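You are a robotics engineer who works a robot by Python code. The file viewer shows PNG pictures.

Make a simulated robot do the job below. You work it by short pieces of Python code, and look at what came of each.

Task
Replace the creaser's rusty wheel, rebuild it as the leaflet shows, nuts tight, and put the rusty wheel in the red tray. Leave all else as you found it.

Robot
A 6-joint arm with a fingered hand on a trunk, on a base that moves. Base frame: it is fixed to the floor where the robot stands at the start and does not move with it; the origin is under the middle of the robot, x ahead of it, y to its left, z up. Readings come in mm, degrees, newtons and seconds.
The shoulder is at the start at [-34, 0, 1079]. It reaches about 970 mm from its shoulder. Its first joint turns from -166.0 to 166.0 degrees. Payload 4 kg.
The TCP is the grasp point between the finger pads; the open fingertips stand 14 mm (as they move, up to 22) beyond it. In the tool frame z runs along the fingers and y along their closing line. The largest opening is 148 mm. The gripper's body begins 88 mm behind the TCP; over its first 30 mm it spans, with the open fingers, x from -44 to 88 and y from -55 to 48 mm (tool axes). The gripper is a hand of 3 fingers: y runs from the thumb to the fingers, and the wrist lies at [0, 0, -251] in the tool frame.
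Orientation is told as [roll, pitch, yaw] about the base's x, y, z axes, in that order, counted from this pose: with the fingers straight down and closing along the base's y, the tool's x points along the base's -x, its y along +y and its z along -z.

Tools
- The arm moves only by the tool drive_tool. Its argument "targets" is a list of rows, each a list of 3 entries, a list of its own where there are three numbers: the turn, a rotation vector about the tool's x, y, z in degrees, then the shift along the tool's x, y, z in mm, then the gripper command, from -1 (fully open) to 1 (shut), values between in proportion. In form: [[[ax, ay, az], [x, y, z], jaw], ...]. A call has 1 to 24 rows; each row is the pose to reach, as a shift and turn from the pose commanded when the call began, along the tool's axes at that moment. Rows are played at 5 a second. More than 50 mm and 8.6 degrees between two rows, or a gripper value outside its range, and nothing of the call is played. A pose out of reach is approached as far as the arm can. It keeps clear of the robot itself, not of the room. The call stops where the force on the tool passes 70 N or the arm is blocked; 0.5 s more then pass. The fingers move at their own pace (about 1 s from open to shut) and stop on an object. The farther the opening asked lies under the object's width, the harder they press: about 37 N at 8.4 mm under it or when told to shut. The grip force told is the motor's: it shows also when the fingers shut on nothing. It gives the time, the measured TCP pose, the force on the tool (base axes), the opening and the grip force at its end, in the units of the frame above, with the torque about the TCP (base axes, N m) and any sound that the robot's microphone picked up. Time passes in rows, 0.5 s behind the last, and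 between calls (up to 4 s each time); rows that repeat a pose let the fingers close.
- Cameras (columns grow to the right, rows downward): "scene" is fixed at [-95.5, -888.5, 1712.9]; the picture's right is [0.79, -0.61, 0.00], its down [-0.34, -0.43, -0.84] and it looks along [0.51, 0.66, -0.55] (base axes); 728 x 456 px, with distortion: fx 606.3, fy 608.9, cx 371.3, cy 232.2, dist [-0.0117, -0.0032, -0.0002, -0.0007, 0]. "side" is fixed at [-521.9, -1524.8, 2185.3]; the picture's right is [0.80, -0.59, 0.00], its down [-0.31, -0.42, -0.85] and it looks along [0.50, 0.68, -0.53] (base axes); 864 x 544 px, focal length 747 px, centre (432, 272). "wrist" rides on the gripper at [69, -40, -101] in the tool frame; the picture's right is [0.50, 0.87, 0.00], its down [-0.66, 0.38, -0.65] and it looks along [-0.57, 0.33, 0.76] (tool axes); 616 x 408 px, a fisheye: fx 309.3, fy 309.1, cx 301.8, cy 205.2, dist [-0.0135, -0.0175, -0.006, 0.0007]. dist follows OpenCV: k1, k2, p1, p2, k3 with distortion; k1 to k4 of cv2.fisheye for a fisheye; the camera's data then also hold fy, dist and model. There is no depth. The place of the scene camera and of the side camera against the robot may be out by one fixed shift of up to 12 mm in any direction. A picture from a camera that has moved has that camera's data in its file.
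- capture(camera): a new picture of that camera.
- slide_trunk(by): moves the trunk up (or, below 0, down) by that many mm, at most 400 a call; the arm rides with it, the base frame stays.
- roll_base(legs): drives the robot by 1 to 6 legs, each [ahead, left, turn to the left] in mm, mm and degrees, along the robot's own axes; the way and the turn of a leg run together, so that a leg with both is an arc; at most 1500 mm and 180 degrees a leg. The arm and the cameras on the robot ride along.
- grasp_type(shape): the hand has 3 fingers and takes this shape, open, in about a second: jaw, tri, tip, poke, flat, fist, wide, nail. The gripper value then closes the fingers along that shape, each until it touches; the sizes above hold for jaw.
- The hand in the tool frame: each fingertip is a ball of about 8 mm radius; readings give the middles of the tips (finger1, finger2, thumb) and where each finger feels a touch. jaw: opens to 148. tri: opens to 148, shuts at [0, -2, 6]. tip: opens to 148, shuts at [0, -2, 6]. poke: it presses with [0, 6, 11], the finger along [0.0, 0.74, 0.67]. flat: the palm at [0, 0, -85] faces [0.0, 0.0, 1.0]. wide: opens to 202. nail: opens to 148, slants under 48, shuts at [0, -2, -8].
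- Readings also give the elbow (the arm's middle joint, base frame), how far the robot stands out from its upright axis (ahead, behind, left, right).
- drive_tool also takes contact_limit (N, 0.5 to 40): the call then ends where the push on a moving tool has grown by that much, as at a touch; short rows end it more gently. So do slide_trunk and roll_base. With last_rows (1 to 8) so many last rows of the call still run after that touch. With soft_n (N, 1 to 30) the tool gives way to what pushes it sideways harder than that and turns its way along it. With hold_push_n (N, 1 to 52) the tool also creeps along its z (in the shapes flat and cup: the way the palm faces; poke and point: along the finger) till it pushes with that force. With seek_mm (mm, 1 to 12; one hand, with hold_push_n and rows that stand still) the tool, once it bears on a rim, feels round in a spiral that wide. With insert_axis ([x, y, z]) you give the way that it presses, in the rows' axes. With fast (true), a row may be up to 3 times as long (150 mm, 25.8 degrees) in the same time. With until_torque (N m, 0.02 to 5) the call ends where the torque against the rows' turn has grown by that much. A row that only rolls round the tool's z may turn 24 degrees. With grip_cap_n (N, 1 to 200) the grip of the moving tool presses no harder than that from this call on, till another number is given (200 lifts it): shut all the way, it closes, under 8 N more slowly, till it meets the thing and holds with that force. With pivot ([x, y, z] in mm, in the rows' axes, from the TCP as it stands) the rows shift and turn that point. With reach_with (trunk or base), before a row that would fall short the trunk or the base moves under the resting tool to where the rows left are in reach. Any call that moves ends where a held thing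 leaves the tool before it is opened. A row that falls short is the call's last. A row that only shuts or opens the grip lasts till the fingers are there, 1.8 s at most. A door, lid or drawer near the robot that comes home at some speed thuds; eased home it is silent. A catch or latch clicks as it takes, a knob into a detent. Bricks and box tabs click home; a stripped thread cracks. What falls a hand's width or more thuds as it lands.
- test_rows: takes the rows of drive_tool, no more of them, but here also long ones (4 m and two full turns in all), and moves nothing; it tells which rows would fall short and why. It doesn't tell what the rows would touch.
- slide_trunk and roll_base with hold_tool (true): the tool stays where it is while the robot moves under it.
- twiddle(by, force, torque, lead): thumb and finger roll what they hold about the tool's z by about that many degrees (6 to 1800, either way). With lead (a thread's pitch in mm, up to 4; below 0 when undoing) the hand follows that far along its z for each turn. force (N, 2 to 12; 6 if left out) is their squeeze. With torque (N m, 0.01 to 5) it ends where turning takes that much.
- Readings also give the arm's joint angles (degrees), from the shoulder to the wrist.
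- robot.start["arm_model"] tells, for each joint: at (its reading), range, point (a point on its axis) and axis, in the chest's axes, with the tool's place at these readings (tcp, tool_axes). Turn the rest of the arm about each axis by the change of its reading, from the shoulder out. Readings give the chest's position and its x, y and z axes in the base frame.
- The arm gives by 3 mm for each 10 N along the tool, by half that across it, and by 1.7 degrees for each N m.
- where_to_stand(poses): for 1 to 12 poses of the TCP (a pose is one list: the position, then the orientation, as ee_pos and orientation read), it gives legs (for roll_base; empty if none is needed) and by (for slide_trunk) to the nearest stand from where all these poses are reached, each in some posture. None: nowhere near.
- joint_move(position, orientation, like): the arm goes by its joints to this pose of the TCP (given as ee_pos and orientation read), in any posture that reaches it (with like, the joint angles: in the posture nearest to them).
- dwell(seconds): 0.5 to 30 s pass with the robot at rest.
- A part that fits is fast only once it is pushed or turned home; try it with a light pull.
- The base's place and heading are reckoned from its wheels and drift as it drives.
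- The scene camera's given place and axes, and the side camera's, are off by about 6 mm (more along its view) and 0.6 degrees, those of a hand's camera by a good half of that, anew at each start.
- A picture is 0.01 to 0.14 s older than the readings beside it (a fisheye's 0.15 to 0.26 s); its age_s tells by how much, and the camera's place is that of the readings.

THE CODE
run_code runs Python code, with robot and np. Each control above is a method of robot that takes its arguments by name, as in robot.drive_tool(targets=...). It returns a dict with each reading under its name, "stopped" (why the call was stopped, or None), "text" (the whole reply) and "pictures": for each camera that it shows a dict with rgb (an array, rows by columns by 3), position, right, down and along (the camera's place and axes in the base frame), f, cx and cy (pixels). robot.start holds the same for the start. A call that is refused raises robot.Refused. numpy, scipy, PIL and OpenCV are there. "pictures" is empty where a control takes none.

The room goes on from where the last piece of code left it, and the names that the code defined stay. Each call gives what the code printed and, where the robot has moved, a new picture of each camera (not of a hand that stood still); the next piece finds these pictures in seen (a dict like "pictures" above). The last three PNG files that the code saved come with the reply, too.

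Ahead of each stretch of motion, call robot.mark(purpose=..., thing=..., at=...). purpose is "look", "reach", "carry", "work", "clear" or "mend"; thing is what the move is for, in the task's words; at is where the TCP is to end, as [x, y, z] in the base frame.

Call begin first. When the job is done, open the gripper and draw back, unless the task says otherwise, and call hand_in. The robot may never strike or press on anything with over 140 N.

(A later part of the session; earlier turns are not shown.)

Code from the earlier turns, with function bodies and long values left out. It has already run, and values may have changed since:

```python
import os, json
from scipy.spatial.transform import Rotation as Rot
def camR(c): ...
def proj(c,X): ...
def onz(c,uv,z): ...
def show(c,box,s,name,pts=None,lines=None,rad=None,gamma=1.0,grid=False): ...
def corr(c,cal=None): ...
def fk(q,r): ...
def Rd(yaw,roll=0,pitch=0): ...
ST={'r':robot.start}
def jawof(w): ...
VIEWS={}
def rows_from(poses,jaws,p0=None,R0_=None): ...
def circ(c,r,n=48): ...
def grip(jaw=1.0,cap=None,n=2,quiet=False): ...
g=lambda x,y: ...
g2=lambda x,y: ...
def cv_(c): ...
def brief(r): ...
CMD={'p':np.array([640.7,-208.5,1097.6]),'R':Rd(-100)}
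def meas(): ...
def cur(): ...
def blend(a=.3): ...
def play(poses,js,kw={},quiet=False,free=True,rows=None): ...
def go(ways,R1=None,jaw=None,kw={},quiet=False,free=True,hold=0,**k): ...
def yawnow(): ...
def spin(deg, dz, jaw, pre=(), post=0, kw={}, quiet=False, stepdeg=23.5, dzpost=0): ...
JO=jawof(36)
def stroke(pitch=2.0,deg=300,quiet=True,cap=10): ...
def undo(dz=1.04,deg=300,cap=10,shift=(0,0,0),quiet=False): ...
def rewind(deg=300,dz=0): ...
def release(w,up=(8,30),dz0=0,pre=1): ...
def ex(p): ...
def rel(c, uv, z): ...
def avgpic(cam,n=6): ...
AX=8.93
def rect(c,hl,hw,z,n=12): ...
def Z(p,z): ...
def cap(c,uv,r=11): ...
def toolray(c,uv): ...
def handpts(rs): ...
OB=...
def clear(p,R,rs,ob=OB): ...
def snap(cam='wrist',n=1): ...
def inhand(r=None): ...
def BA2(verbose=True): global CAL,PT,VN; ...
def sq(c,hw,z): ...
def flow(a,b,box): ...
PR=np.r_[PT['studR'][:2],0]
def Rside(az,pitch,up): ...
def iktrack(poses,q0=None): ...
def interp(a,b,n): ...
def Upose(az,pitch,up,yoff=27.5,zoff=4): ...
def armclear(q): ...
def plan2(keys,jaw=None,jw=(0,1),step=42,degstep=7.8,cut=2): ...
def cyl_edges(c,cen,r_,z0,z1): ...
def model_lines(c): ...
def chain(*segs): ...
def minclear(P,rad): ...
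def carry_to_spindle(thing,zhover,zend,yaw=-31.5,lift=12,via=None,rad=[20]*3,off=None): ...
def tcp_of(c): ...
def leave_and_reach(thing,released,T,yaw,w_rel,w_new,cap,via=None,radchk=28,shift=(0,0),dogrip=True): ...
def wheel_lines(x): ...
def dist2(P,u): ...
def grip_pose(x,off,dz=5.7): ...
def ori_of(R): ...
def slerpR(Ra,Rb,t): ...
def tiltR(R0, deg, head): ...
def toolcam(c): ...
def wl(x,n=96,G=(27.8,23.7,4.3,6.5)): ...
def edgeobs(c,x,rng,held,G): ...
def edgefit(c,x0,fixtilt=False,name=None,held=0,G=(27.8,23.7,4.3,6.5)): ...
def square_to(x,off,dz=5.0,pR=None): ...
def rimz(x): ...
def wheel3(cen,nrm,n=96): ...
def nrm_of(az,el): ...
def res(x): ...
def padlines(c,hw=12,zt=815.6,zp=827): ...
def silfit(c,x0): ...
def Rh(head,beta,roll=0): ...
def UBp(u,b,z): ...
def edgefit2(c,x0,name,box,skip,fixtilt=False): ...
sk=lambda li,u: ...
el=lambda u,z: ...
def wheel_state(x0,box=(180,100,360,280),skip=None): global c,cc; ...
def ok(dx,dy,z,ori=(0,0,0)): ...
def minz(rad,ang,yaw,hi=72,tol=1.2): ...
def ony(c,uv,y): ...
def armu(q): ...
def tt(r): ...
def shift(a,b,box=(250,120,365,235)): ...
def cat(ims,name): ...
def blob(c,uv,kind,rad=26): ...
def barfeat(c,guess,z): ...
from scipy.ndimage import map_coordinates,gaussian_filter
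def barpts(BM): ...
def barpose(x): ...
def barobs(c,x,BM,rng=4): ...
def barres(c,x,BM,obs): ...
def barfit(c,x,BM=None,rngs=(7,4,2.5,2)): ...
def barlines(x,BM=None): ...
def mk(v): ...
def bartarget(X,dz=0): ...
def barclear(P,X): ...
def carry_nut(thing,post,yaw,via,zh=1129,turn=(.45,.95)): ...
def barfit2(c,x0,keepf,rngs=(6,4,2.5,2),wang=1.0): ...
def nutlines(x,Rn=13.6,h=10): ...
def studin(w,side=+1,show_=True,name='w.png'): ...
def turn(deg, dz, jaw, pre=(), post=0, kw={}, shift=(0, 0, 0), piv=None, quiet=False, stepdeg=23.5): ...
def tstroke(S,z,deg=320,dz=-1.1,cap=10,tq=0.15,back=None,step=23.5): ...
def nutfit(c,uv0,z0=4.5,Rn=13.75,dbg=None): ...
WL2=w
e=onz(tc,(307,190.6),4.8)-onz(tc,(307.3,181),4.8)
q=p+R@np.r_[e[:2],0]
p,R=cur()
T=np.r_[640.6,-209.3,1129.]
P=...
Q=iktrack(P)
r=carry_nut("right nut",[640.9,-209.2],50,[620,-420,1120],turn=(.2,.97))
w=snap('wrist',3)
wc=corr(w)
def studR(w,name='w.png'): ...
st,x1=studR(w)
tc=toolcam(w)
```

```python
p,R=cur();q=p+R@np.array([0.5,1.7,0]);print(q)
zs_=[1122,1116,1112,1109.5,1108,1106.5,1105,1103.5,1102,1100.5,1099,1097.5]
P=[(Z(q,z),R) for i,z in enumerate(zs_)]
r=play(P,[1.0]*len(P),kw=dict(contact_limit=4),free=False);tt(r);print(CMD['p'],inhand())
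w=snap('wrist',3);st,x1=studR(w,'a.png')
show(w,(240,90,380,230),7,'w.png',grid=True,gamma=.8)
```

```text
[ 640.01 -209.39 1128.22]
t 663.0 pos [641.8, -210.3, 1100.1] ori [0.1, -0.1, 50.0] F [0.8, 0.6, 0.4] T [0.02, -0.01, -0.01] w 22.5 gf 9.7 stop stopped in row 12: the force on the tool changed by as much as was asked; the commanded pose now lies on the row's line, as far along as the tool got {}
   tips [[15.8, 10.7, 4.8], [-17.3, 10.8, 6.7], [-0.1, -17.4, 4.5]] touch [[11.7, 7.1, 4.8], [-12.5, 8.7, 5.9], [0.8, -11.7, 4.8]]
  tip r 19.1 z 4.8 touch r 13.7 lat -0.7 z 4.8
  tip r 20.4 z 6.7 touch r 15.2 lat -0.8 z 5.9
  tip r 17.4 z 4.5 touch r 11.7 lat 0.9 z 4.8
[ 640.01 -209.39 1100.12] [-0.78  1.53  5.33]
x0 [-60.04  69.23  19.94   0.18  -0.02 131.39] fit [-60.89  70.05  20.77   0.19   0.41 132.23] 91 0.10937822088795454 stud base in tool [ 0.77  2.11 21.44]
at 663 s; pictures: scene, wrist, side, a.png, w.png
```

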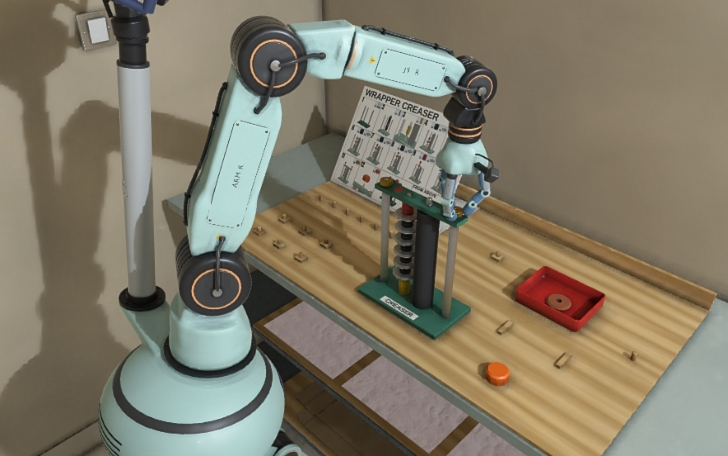

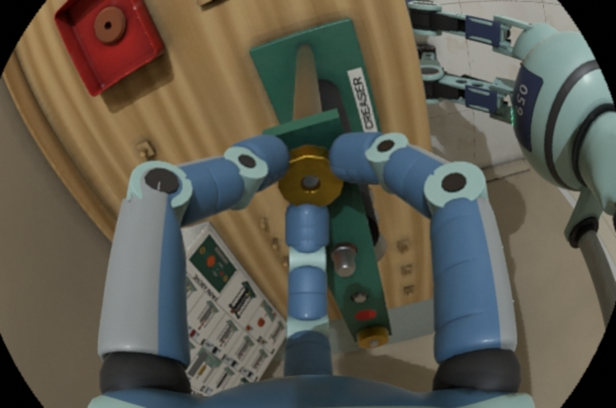

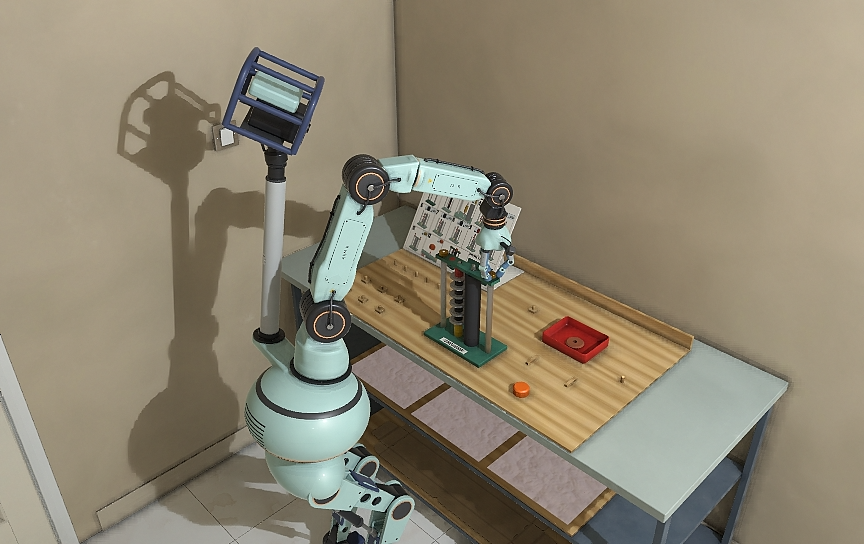

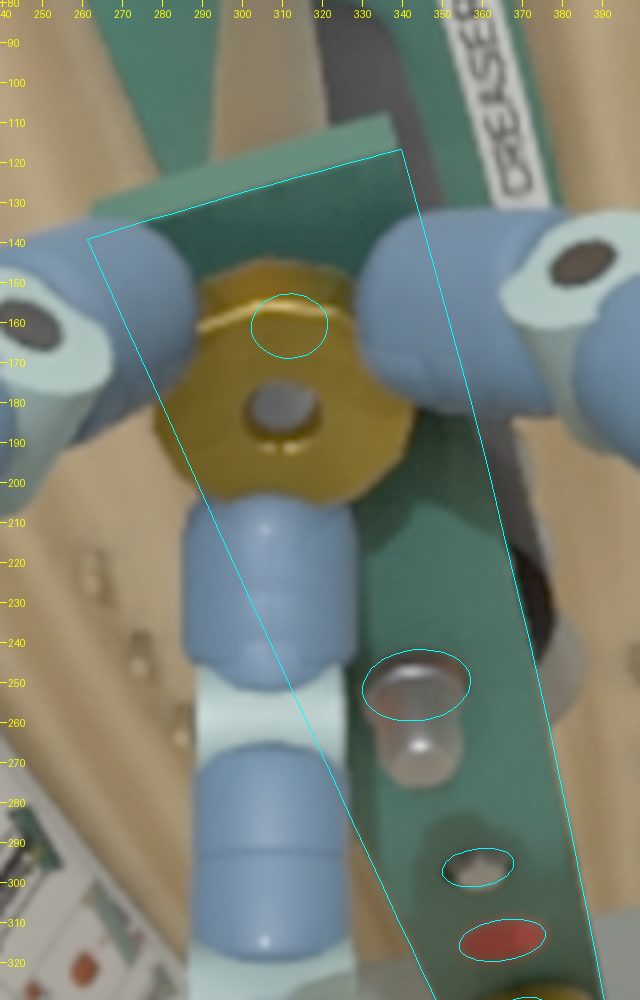

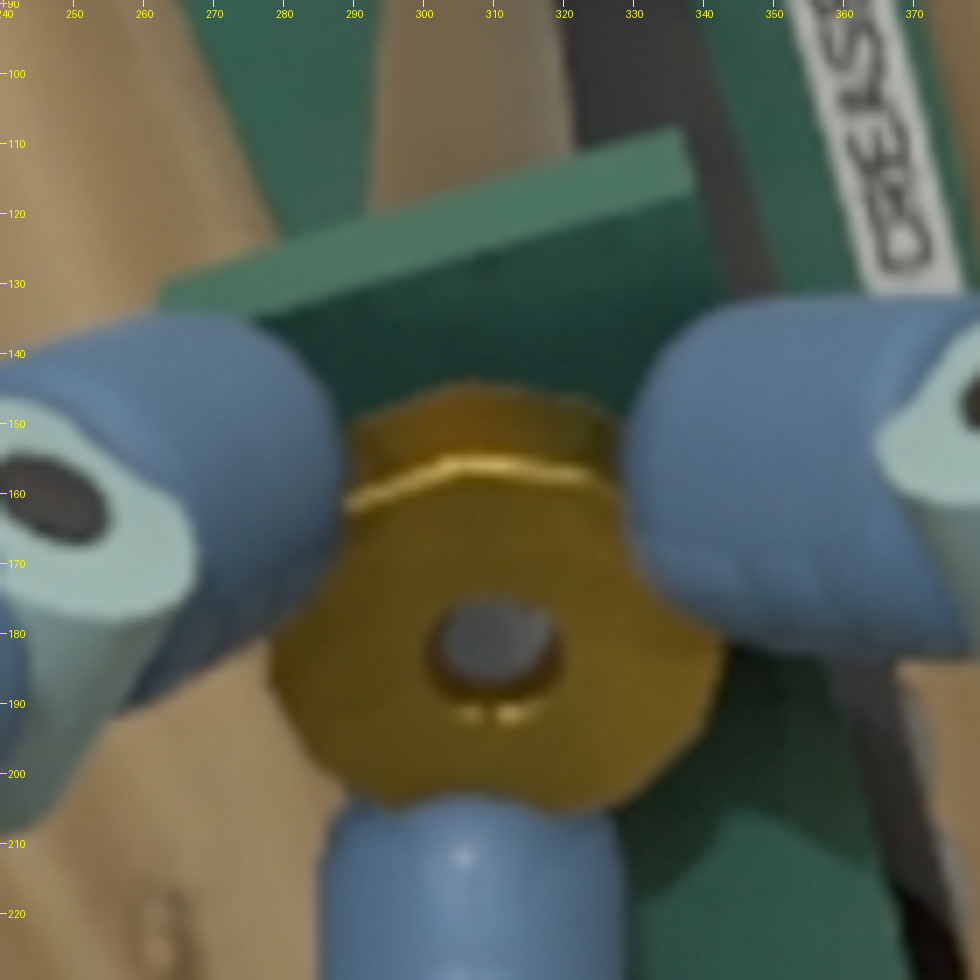

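```python
p,R=cur();o=np.array([-0.1,1.4,0]);SR=(p+R@o)[:2]+np.array([0.8,0.6])*.3;print(SR)
robot.mark(purpose="work",thing="right nut",at=[float(SR[0]),float(SR[1]),1096.0])
r=turn(320,-1.1,1.0,pre=(1.0,),post=2,shift=(0.25,0.2,-1.0),piv=o.tolist(),kw=dict(until_torque=0.2));tt(r);print(CMD['p'],yawnow(),inhand(),r["joints allow a turn about the tool's z of"])
w=snap('wrist',3)
show(w,(260,130,360,230),8,'w.png',grid=True,gamma=.8)
```

```text
[ 639.25 -208.23]
t 666.5 pos [640.7, -207.9, 1099.0] ori [0.1, -0.1, 89.5] F [0.64, 1.94, 2.38] T [0.02, -0.02, 0.01] w 22.8 gf 10.8 stop None {}
   tips [[15.9, 8.8, 4.8], [-17.2, 8.5, 6.5], [-0.8, -17.7, 4.9]] touch [[11.8, 7.6, 5.5], [-12.1, 8.6, 6.2], [1.5, -11.9, 5.2]]
  tip r 18.2 z 4.8 touch r 14.0 lat 0.9 z 5.5
  tip r 19.2 z 6.5 touch r 14.7 lat -2.3 z 6.2
  tip r 17.7 z 4.9 touch r 11.8 lat 2.0 z 5.2
[ 640.66 -208.31 1098.03] 89.94600000000003 [-0.58  0.67  5.4 ] [10.0, -330.0]
at 667 s; pictures: scene, wrist, side, w.png
```

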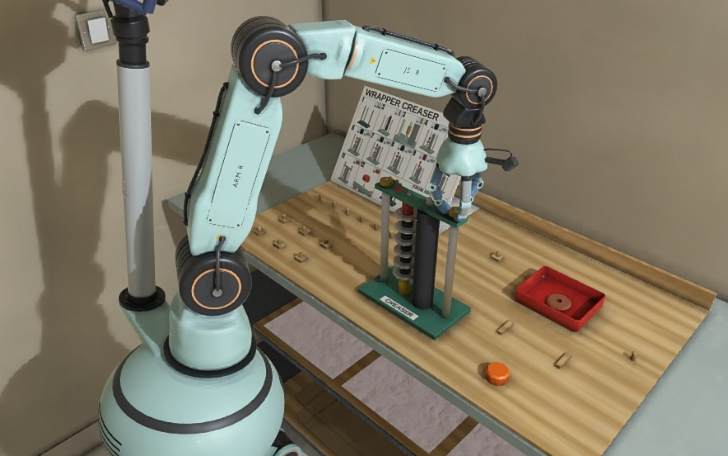

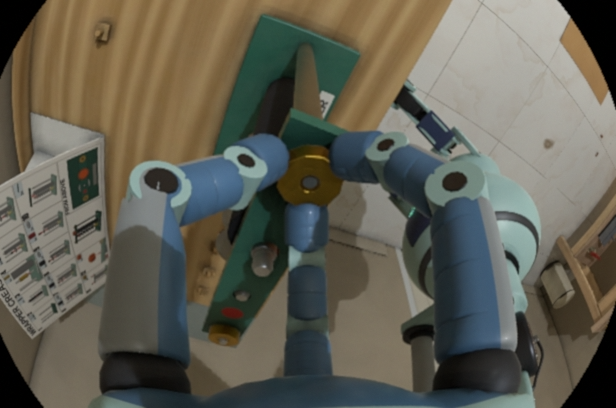

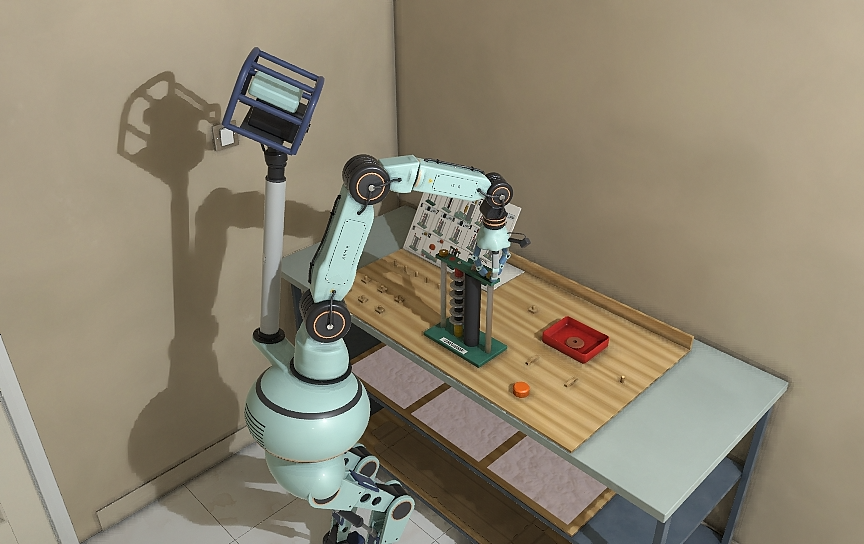

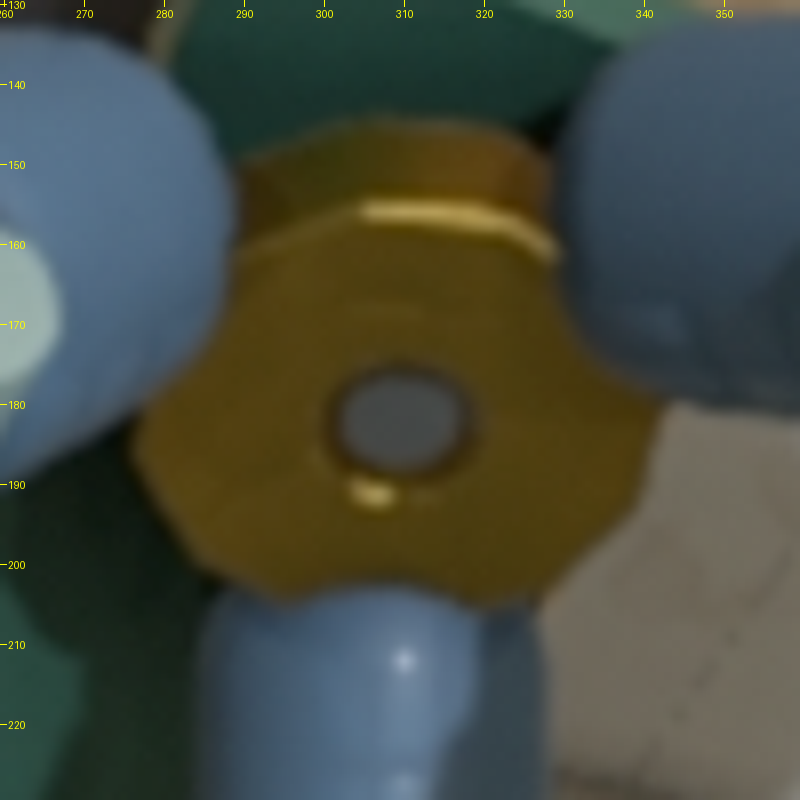

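```python
def tstroke(S,z,deg=320,dz=-1.1,cap=10,tq=0.15,back=None,step=23.5,dip=0):
    p,R=cur();sh=np.r_[S-p[:2],z-p[2]]
    r=turn(-(back or deg),0,JO,pre=(JO,),shift=sh,quiet=True)
    assert r['stopped'] is None
    print('  open: F',r['force'],'touch',r.get('touch'))
    if r.get('touch') and any(t is not None for t in r['touch']):
        r=turn(deg,dz-.6,1.0,pre=(JO,1.0),shift=(0,0,.7),post=2,kw=dict(grip_cap_n=cap,until_torque=tq),stepdeg=step)
    else: r=turn(deg,dz,1.0,pre=(1.0,),post=2,kw=dict(grip_cap_n=cap,until_torque=tq),stepdeg=step)
    tt(r);print('  cmd',CMD['p'],'yaw',round(yawnow(),1),'inhand',inhand(),r["joints allow a turn about the tool's z of"])
    return r
SR=np.array([639.8,-207.9]);ims=[]
for z in (1097.4,1097.0,1096.9):
    r=tstroke(SR,z,dz=-1.0,cap=11,tq=0.2)
    w=snap('wrist',3);ims.append(show(w,(260,130,360,230),6,'tmp.png',grid=True,gamma=.8))
    if r['stopped'] is not None or abs(inhand()[2]-5.6)>1.2 or max(t[2] for t in r['touch'] if t)>9.5: break
    SR=SR+np.clip(np.array(r['mean force'][:2])*.15,-.6,.6)
cat(ims,'cmp.png');os.remove('tmp.png');print(SR)
```

```text
open: F [0.9, 0.5, -0.2] touch None
t 674.6 pos [640.9, -208.0, 1095.9] ori [0.0, -0.2, 89.7] F [-0.74, 2.43, -0.07] T [0.02, -0.01, 0.02] w 24.8 gf 10.4 stop None {}
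   tips [[17.3, 9.0, 5.2], [-16.0, 9.2, 5.5], [0.0, -18.5, 5.3]] touch [[12.0, 7.7, 4.5], [-10.4, 8.7, 4.8], [1.0, -12.8, 4.8]]
  tip r 19.5 z 5.2 touch r 14.2 lat 1.3 z 4.5
  tip r 18.5 z 5.5 touch r 13.4 lat -2.4 z 4.8
  tip r 18.5 z 5.3 touch r 12.8 lat 1.0 z 4.8
  cmd [ 639.8 -207.9 1096.4] yaw 89.9 inhand [0.6  0.32 5.33] [10.0, -330.0]
  open: F [-0.5, 0.4, 0.5] touch None
t 683.4 pos [639.7, -206.7, 1096.2] ori [-0.2, 0.0, 89.6] F [-2.73, 1.51, -0.18] T [-0.04, 0.0, 0.06] w 24.5 gf 11.1 stop None {}
   tips [[16.1, 9.3, 4.7], [-16.3, 8.6, 5.2], [0.0, -18.5, 4.8]] touch [[12.3, 6.8, 5.4], [-11.5, 7.8, 5.3], [1.2, -13.2, 5.0]]
  tip r 18.6 z 4.7 touch r 14.1 lat -0.3 z 5.4
  tip r 18.4 z 5.2 touch r 13.8 lat -1.5 z 5.3
  tip r 18.5 z 4.8 touch r 13.2 lat 1.2 z 5.0
  cmd [ 639.69 -207.54 1096.  ] yaw 89.9 inhand [0.09 0.01 4.9 ] [10.0, -330.0]
  open: F [0.5, 0.8, 0.3] touch None
t 691.5 pos [639.7, -207.8, 1096.0] ori [-0.1, 0.0, 90.0] F [-0.68, 0.63, 0.13] T [0.02, 0.03, 0.05] w 21.7 gf 7.8 stop None {}
   tips [[17.0, 9.5, 6.5], [-17.5, 10.4, 6.4], [0.8, -18.5, 6.1]] touch [[13.4, 6.9, 7.3], [-11.2, 8.2, 6.6], [0.7, -12.8, 5.8]]
  tip r 19.5 z 6.5 touch r 15.1 lat -0.5 z 7.3
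  tip r 20.4 z 6.4 touch r 13.8 lat -1.3 z 6.6
  tip r 18.5 z 6.1 touch r 12.8 lat 0.1 z 5.8
  cmd [ 639.28 -207.31 1095.9 ] yaw 89.9 inhand [-0.49  0.93  6.33] [10.0, -330.0]
[ 639.18 -207.21]
at 692 s; pictures: scene, wrist, side, cmp.png
```

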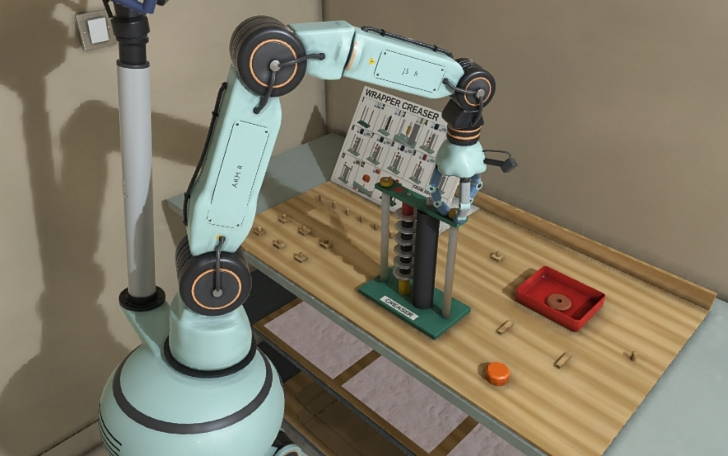

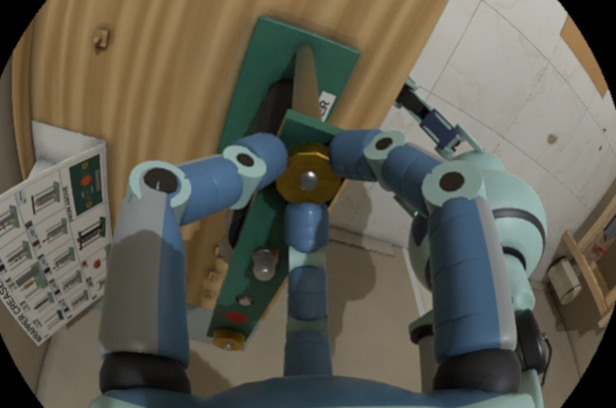

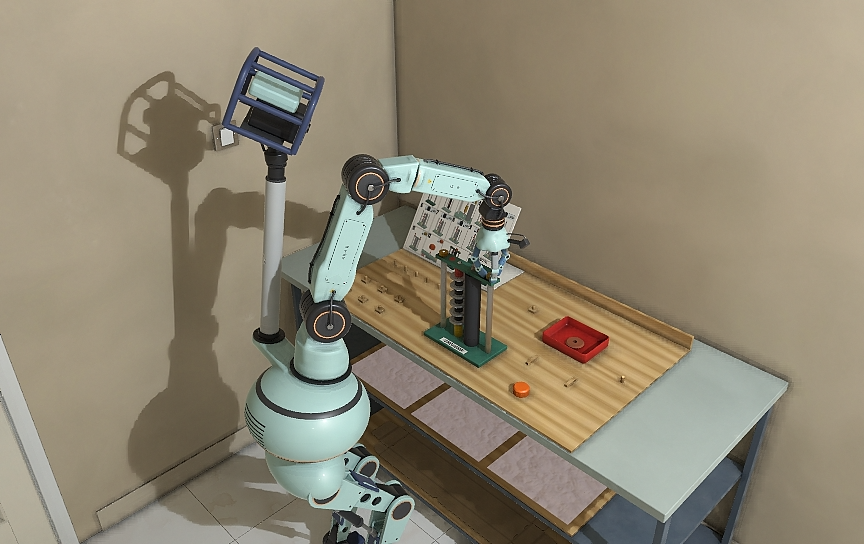

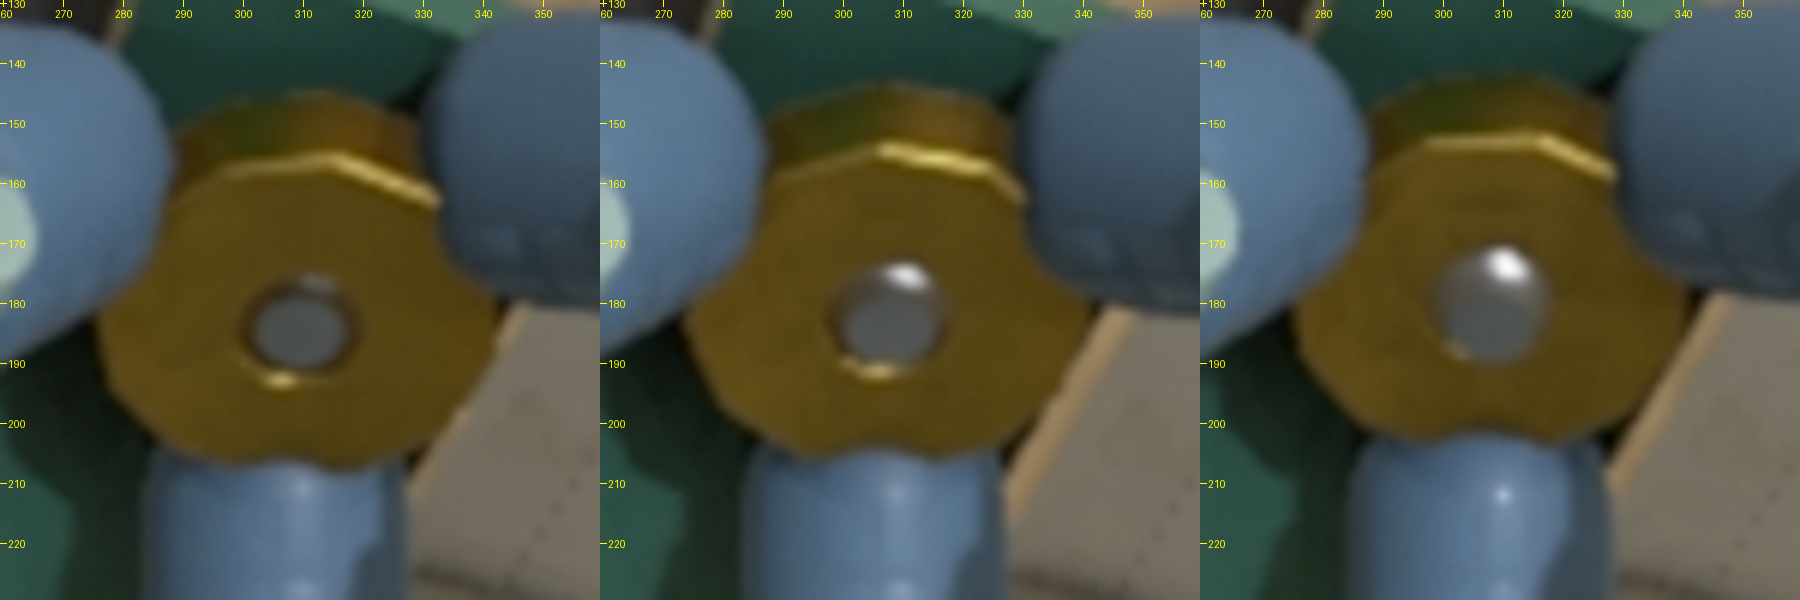

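```python
p,R=cur();sh=np.r_[SR-p[:2],1095.4-p[2]]
r=turn(-320,0,JO,pre=(JO,),shift=sh,quiet=True);print('open',r['force'],r.get('touch'))
touching=bool(r.get('touch')) and any(t is not None for t in r['touch'])
r=turn(170,-0.6 if not touching else -0.9,1.0,pre=(JO,1.0,1.0) if touching else (1.0,1.0),shift=(0,0,.7 if touching else 0),kw=dict(grip_cap_n=18,until_torque=0.2),stepdeg=17);tt(r);print(CMD['p'],r['torque'])
w=snap('wrist',2);ims=[show(w,(260,130,360,230),7,'tmp.png',grid=True,gamma=.8)]
if r['stopped'] is None and max(t[2] for t in r['touch'] if t)<9.5:
    r=turn(150,-0.3,1.0,post=2,kw=dict(until_torque=0.27),stepdeg=7.5);tt(r);print(CMD['p'],r['torque'],r.get('heard'),yawnow())
    w=snap('wrist',3);ims.append(show(w,(260,130,360,230),7,'tmp.png',grid=True,gamma=.8))
cat(ims,'cmp.png');os.remove('tmp.png')
```

```text
open [-0.7, 0.7, 0.4] None
t 699.4 pos [639.1, -209.0, 1094.9] ori [0.0, -0.3, -120.2] F [-4.3, -2.6, 0.0] T [0.05, 0.03, 0.04] w 25.3 gf 18.0 stop None {}
   tips [[17.2, 9.1, 4.9], [-16.0, 9.5, 5.3], [-0.2, -17.5, 5.2]] touch [[12.6, 6.8, 5.7], [-11.1, 7.7, 4.9], [1.0, -12.5, 4.5]]
  tip r 19.5 z 4.9 touch r 14.3 lat 0.1 z 5.7
  tip r 18.6 z 5.3 touch r 13.5 lat -1.0 z 4.9
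  tip r 17.5 z 5.2 touch r 12.5 lat 1.1 z 4.5
[ 639.18 -207.21 1094.8 ] [0.05, 0.03, 0.04]
t 704.3 pos [641.1, -206.6, 1094.9] ori [0.1, 0.1, 90.1] F [2.2, 2.38, 0.09] T [-0.07, 0.01, 0.26] w 25.1 gf 17.9 stop None {}
   tips [[18.3, 9.0, 5.5], [-14.1, 11.9, 5.5], [-0.1, -16.1, 4.5]] touch [[14.1, 7.8, 7.0], [-9.5, 8.7, 5.7], [1.5, -11.7, 4.1]]
  tip r 20.4 z 5.5 touch r 16.1 lat 0.8 z 7.0
  tip r 18.5 z 5.5 touch r 12.9 lat -0.5 z 5.7
  tip r 16.1 z 4.5 touch r 11.7 lat 1.6 z 4.1
[ 639.18 -207.21 1094.5 ] [-0.07, 0.01, 0.26] None 89.94599999999998
at 704 s; pictures: scene, wrist, side, cmp.png
```

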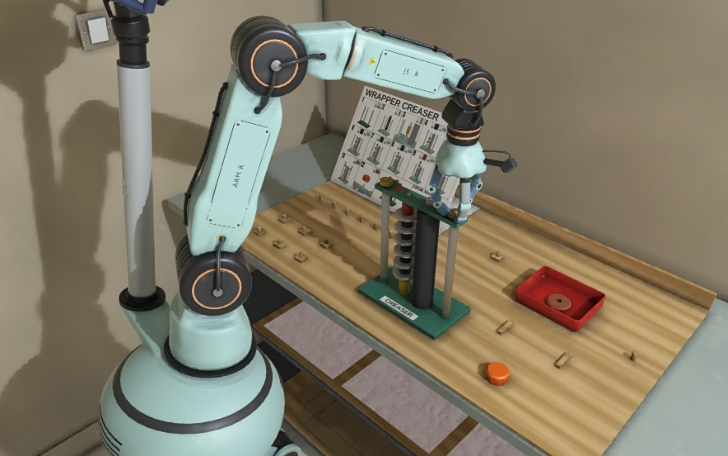

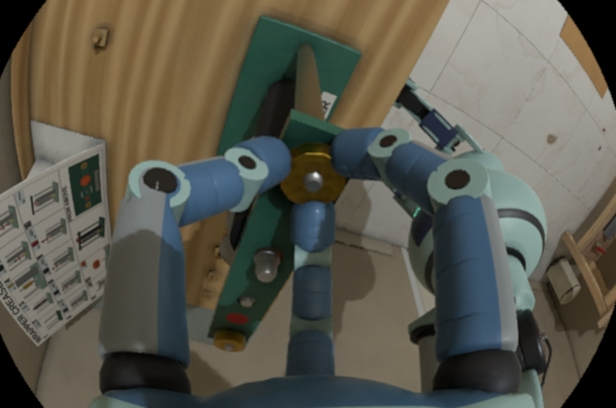

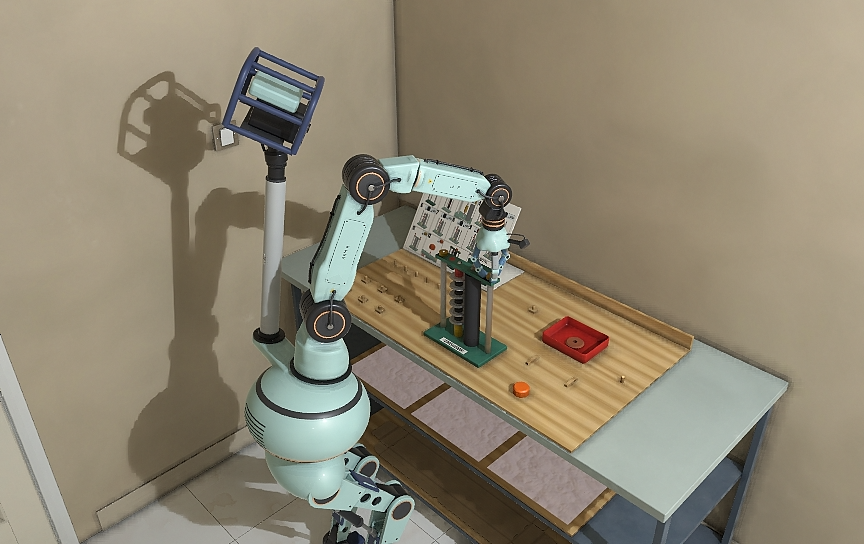

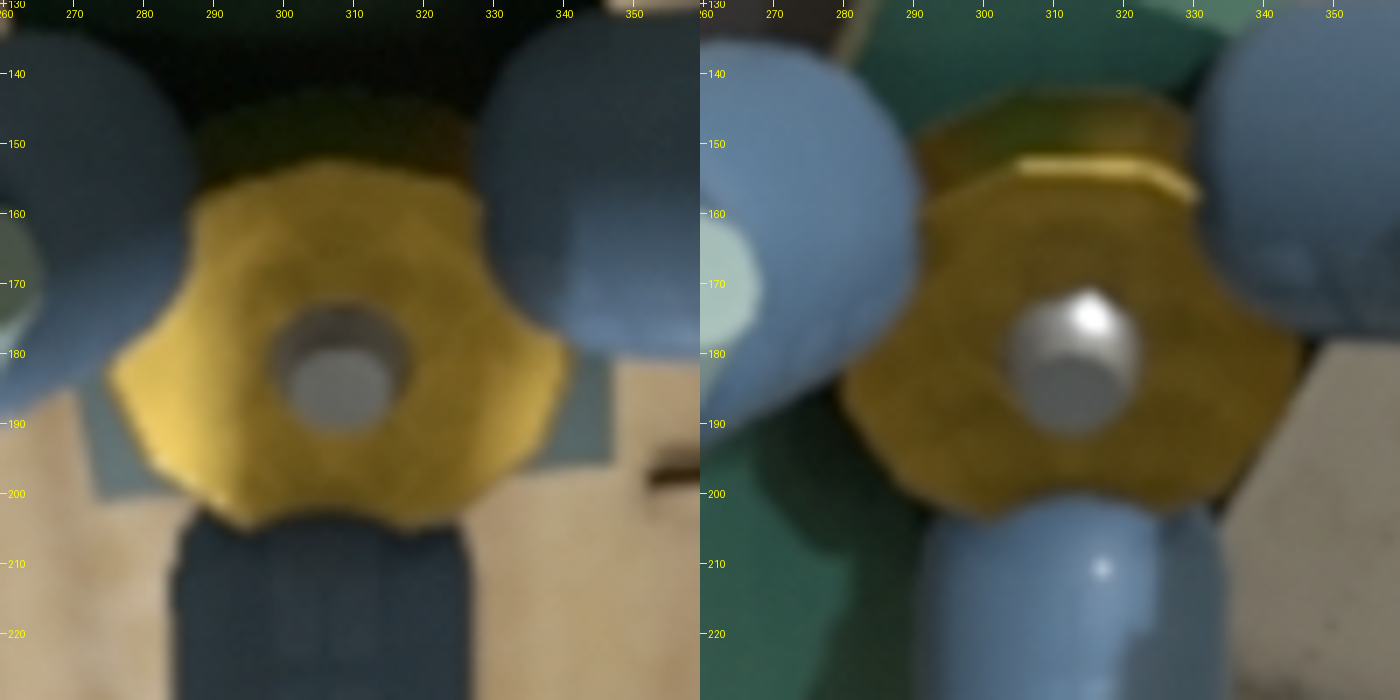

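```python
print(ST['r']['joint angles'],ST['r']["joints allow a turn about the tool's z of"])
r=turn(7,-0.2,1.0,post=2,stepdeg=3.5);tt(r);print(r['torque'],r.get('heard'),r['joint angles'])
w=snap('wrist',3);WR1=w;show(w,(260,130,360,230),7,'w.png',grid=True,gamma=.8)
```

```text
[18.7, 5.4, 0.0, 95.2, 3.2, 70.3, 160.8] [10.0, -330.0]
t 705.6 pos [641.2, -206.9, 1094.9] ori [-0.1, 0.3, 83.4] F [3.56, 0.03, 0.08] T [-0.01, 0.07, 0.32] w 25.0 gf 17.9 stop None {}
   tips [[16.6, 9.5, 4.6], [-13.7, 10.1, 4.9], [-0.3, -16.6, 3.3]] touch [[13.2, 8.4, 7.3], [-10.3, 8.3, 4.3], [2.0, -11.3, 3.4]]
  tip r 19.1 z 4.6 touch r 15.6 lat 0.7 z 7.3
  tip r 17.0 z 4.9 touch r 13.2 lat -0.6 z 4.3
  tip r 16.6 z 3.3 touch r 11.3 lat 2.2 z 3.4
[-0.01, 0.07, 0.32] None [18.6, 5.4, 0.0, 95.2, 3.0, 70.2, 167.8]
at 706 s; pictures: scene, wrist, side, w.png
```

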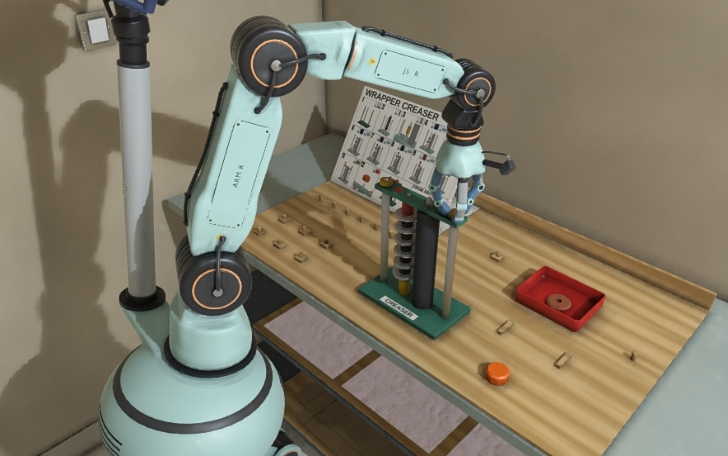

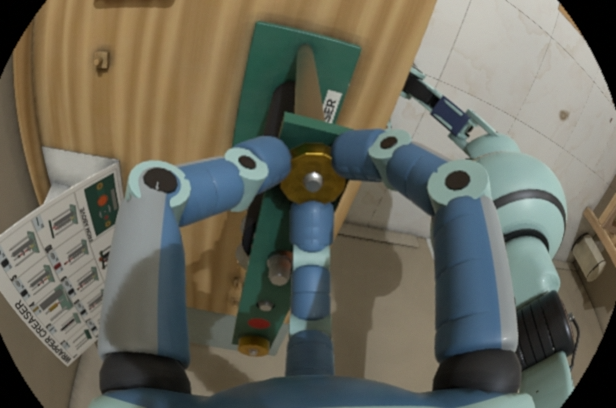

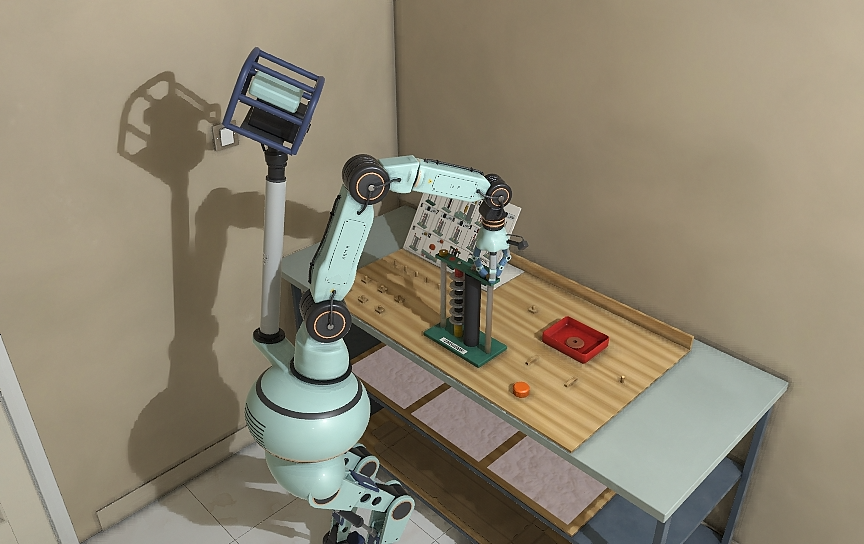

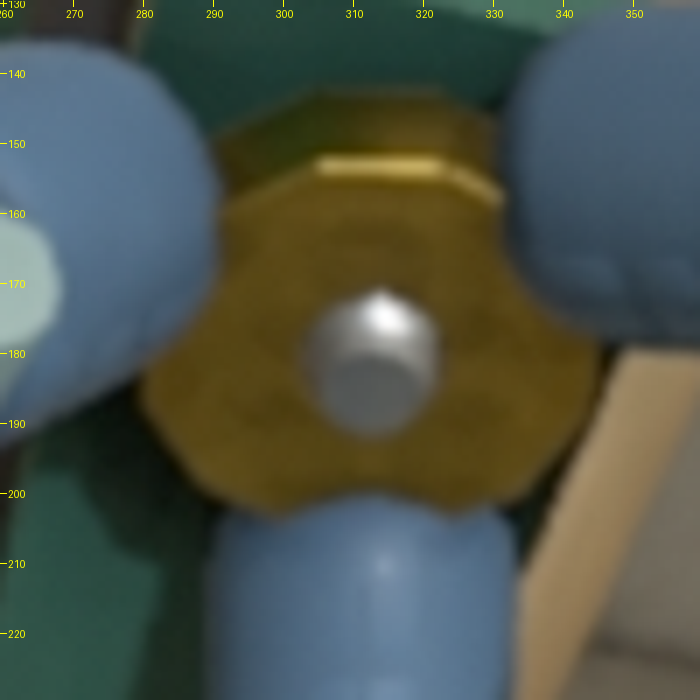

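```python
def nutphase(c,uv0,z0,free=True):
    tc=toolcam(c);im=np.stack([gaussian_filter(c['rgb'][...,k].astype(float),.5) for k in range(3)])
    from scipy.optimize import minimize
    def poly(x):
        a=np.radians(x[2]+30*np.arange(13));V=np.c_[x[0]+x[3]*np.cos(a),x[1]+x[3]*np.sin(a),0*a+z0];U=proj(tc,V);pts=[];ns=[]
        for u,v in zip(U[:-1],U[1:]):
            e=(v-u)/np.linalg.norm(v-u)
            for t in(.05,.2,.4,.6,.8,.95): pts.append(u+t*(v-u));ns.append([e[1],-e[0]])
        return np.array(pts),np.array(ns),V
    def sc(x):
        U,N,_=poly(x);g=np.linalg.norm(np.stack([map_coordinates(im[k],[(U+.5*N)[:,1],(U+.5*N)[:,0]],order=3,prefilter=False)-map_coordinates(im[k],[(U-.5*N)[:,1],(U-.5*N)[:,0]],order=3,prefilter=False) for k in range(3)]),axis=0)
        ang=np.degrees(np.arctan2(U[:,1]-uv0[1],U[:,0]-uv0[0]));ok=np.ones(len(U),bool) if free else ~((abs(ang-90)<28)|(abs(ang+30)<27)|(abs(ang+150)<27))
        return -np.sqrt(g)[ok].mean()
    c0=onz(tc,uv0,z0);b=min((minimize(sc,[c0[0],c0[1],ph,13.8],method='Nelder-Mead',options=dict(initial_simplex=np.array([c0[0],c0[1],ph,13.8])+np.r_[np.zeros((1,4)),np.diag([.4,.4,4,.2])],xatol=.01,fatol=.001)) for ph in(0,7,15,22)),key=lambda s:s.fun);x=b.x
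    wc=corr(c);Mw=camR(wc).T@camR(tc);yaw=ori_of(Mw)[2]
    print('fit',x,'yaw',round(yaw,1),'abs cw angle mod 30: %.1f'%((x[2]-yaw)%30))
    return show(tc,(int(uv0[0])-45,int(uv0[1])-50,int(uv0[0])+45,int(uv0[1])+40),4.4,'tmp.png',lines=[poly(x)[2]],gamma=.7)
ims=[show(VIEWS[k]['wrist'],(230,90,390,250),3,'tmp.png',grid=True) for k in('v6','v7','v17')];cat(ims,'a.png');os.remove('tmp.png')
```

```text
at 706 s; pictures: a.png
```

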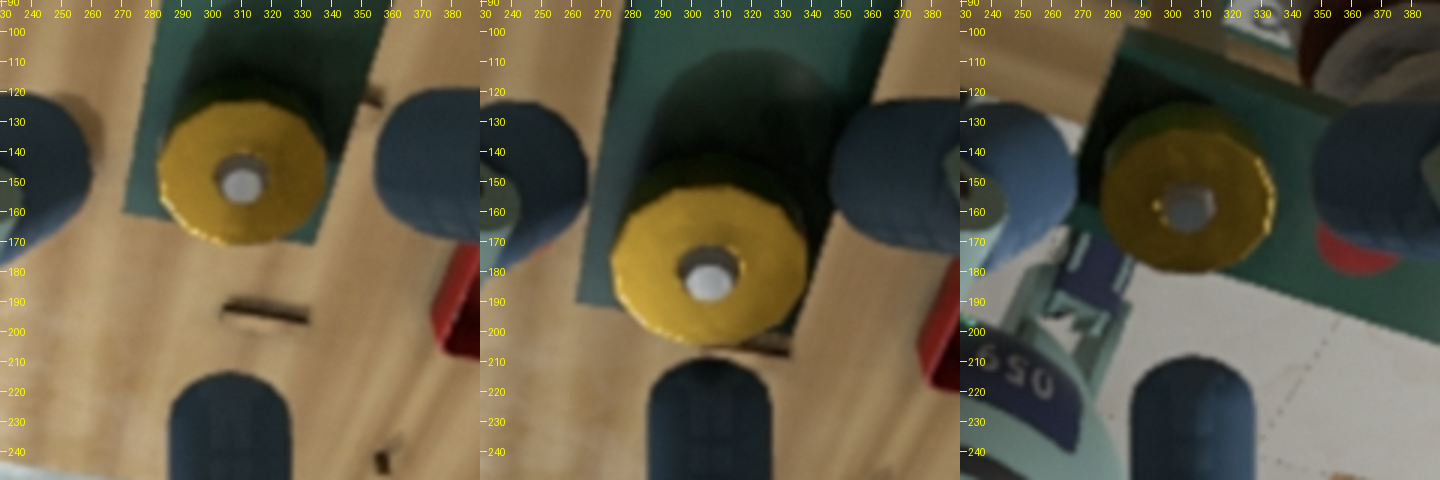

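```python
ims=[nutphase(VIEWS['v7']['wrist'],(305.7,179),5.5),nutphase(VIEWS['v6']['wrist'],(309.8,147.5),31),nutphase(WR1,(312.7,180.5),4.5,free=False)]
cat(ims,'a.png')
ims=[nutphase(VIEWS['v17']['wrist'],(305.3,157),24.5),nutphase(VIEWS['v18']['wrist'],(308,179.7),5,free=False),nutphase(WL2,(306.5,171.3),10.5)]
cat(ims,'b.png');os.remove('tmp.png')
for c,uv,z in((VIEWS['v7']['wrist'],(305.7,179),5.5),(WR1,(312.7,180.5),4.5),(WL2,(306.5,171.3),10.5)): nutfit(c,uv,z0=z)
os.remove('tmp.png')
```

```text
fit [ 0.   -0.92 10.76 14.05] yaw -100.0 abs cw angle mod 30: 20.8
fit [ 1.59  1.    9.89 14.08] yaw -99.5 abs cw angle mod 30: 19.4
fit [  1.65   1.81 -12.27  14.61] yaw 83.4 abs cw angle mod 30: 24.3
fit [-0.8  -0.18 -9.6  14.01] yaw 179.8 abs cw angle mod 30: 20.6
fit [ 0.76 -0.01 20.64 14.04] yaw 179.8 abs cw angle mod 30: 20.8
fit [ 0.22 -0.97 -0.23 14.06] yaw -125.3 abs cw angle mod 30: 5.1
nut [ 0.16 -1.31 10.9  14.42] tip [-1.96  0.19  3.18] stud proud 3.58
nut [ 1.59  1.53 -4.15 14.51] tip [-0.17  2.71  3.59] stud proud 2.89
nut [ 0.26 -1.46  0.39 13.95] tip [-1.52  0.38  3.12] stud proud 3.60
at 706 s; pictures: a.png, b.png
```

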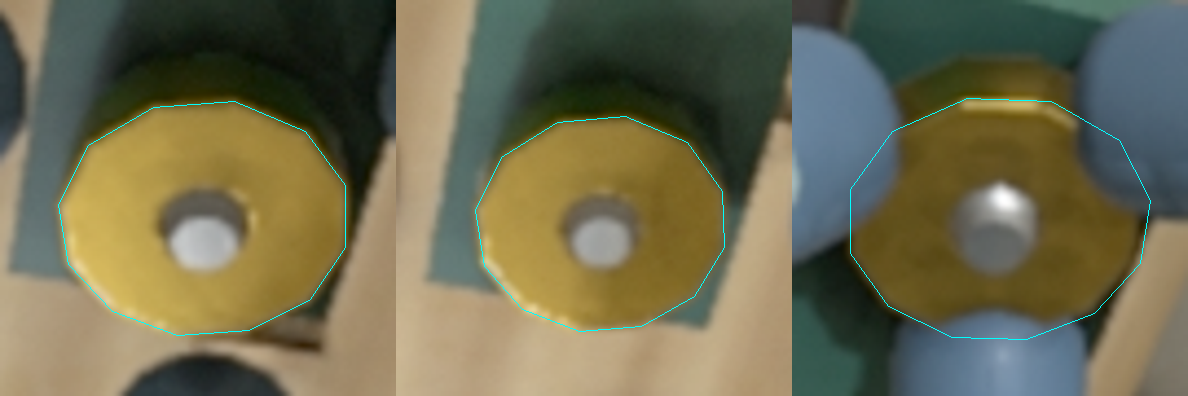

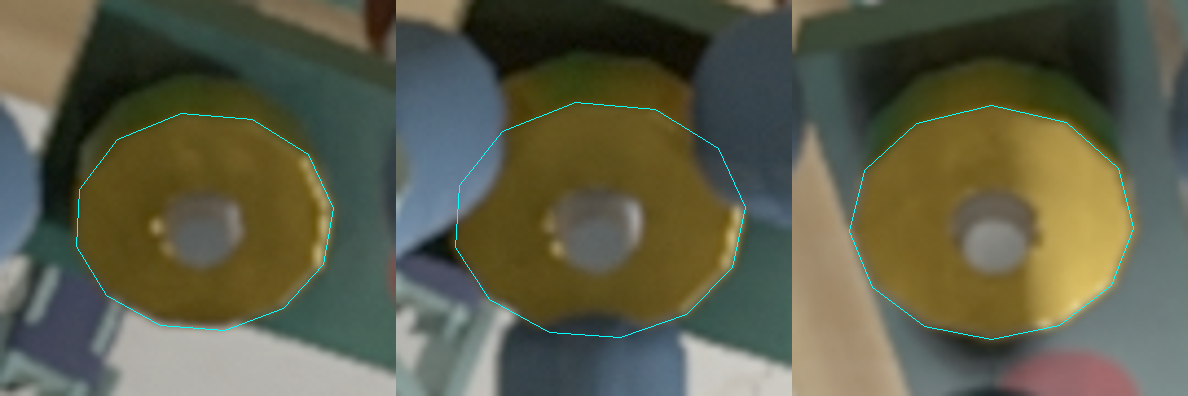

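```python
OB['nutR']=(np.array([639.5,-209.9,0]),1080,1090.5,14.)
p,R=cur()
robot.mark(purpose="clear",thing="right nut",at=[float(p[0]),float(p[1]),1125.0])
r=play([(p+[0,0,1.0],R),(p+[0,0,9],R)],[jawof(40)]*2,free=False);blend(.6)
w=snap('wrist',2);WR2=w
T=np.array([610.3,-390.2,826.5]);RK=Rd(180)
p,R=cur()
P,J=chain(([Z(p,1138),[625,-345,1125],Z(T,915),T+[0,0,22]],RK,jawof(64),dict(step=44,rad=50,jw=(.15,.6),turn=(.03,.9),degstep=8.2)),([T],None,None,dict(step=11.5,ease=False)))
P+=[P[-1]]*2;J+=[J[-1]]*2
mc=minclear(P[1:],[40]*3);print(len(P),{k:(v_[0]) for k,v_ in mc.items()})
Q=iktrack(P);print([armclear(q[:7]) for q in Q],Q[:,6].round())
t_=robot.test_rows(targets=rows_from(P,J))['text'];assert t_.startswith('every row') and min(v_[0] for v_ in mc.values())>0
robot.mark(purpose="reach",thing="knob",at=T.tolist())
r=play(P,J)
w=snap('wrist',3)
a=show(w,(200,70,420,270),4,'tmp.png',grid=True);b=show(VIEWS['v5']['wrist'],(200,70,420,270),4,'tmp.png',grid=True);cat([a,b],'cmp.png')
show(WR2,(250,100,370,220),6,'a.png',grid=True,gamma=.7);os.remove('tmp.png')
for k in ('v3','v4','v4b','v5'):
    r_=VIEWS[k]['wrist']['r'];print(k,r_['clock'],r_['ee_pos'],r_['orientation'],r_['fingertips'],r_['grip_width'],r_['grip_force'],r_['force'],r_.get('heard'))
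```

```text
t 706.5 pos [640.7, -207.7, 1104.8] ori [0.0, 0.2, 83.0] F [-0.1, -0.4, 0.2] T [-0.01, -0.01, 0.0] w 40.0 gf 0.1 stop None {}
   tips [[24.3, 14.5, 6.0], [-21.6, 13.9, 5.4], [0.0, -27.2, 5.2]] touch None
20 {'roller': 28.1, 'shaft': 19.4, 'postL': 132.7, 'studL': 126.7, 'postR': 37.5, 'studR': 28.2, 'spindle': 72.4, 'low': 159.8, 'bar1': 113.4, 'bar2': 35.2, 'bar3': 19.2, 'nutL': 119.0, 'nutR': 20.2}
[108, 124, 130, 135, 142, 144, 135, 119, 107, 99, 97, 101, 105, 107, 106, 102, 99, 96, 96, 96] [168. 160. 148. 137. 126. 115. 105.  96.  88.  79.  70.  62.  53.  47.
  46.  46.  46.  46.  46.  46.]
t 710.6 pos [608.6, -391.4, 825.2] ori [-0.1, -0.1, -180.0] F [-0.17, -0.06, -0.43] T [0.0, -0.04, 0.0] w 62.4 gf 0.0 stop None {}
   tips [[33.5, 19.8, 5.7], [-33.4, 20.7, 5.5], [0.4, -39.9, 6.0]] touch None
v3 9.8 [629.6, -144.4, 1098.4] [0.1, -0.1, -29.9] [[24.5, 13.7, 4.7], [-23.9, 13.1, 5.5], [-0.7, -27.0, 3.6]] 41.3 25.1 [0.5, -0.4, -3.1] None
v4 12.8 [629.4, -142.7, 1134.4] [-0.4, 0.2, -30.0] [[24.5, 13.7, 4.7], [-23.3, 14.2, 5.0], [-0.7, -27.0, 3.6]] 41.6 25.2 [-0.6, 0.0, 0.4] pop
v4b 12.8 [629.4, -142.7, 1134.4] [-0.4, 0.2, -30.0] [[24.5, 13.7, 4.7], [-23.3, 14.2, 5.0], [-0.7, -27.0, 3.6]] 41.6 25.2 [-0.6, 0.0, 0.4] pop
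v5 18.1 [610.4, -390.7, 824.2] [0.4, -0.1, -29.9] [[24.5, 13.7, 4.7], [-23.3, 14.2, 5.0], [-0.7, -27.0, 3.6]] 42.0 25.0 [-0.3, -0.3, -1.1] None
at 711 s; pictures: scene, wrist, side, cmp.png, a.png
```

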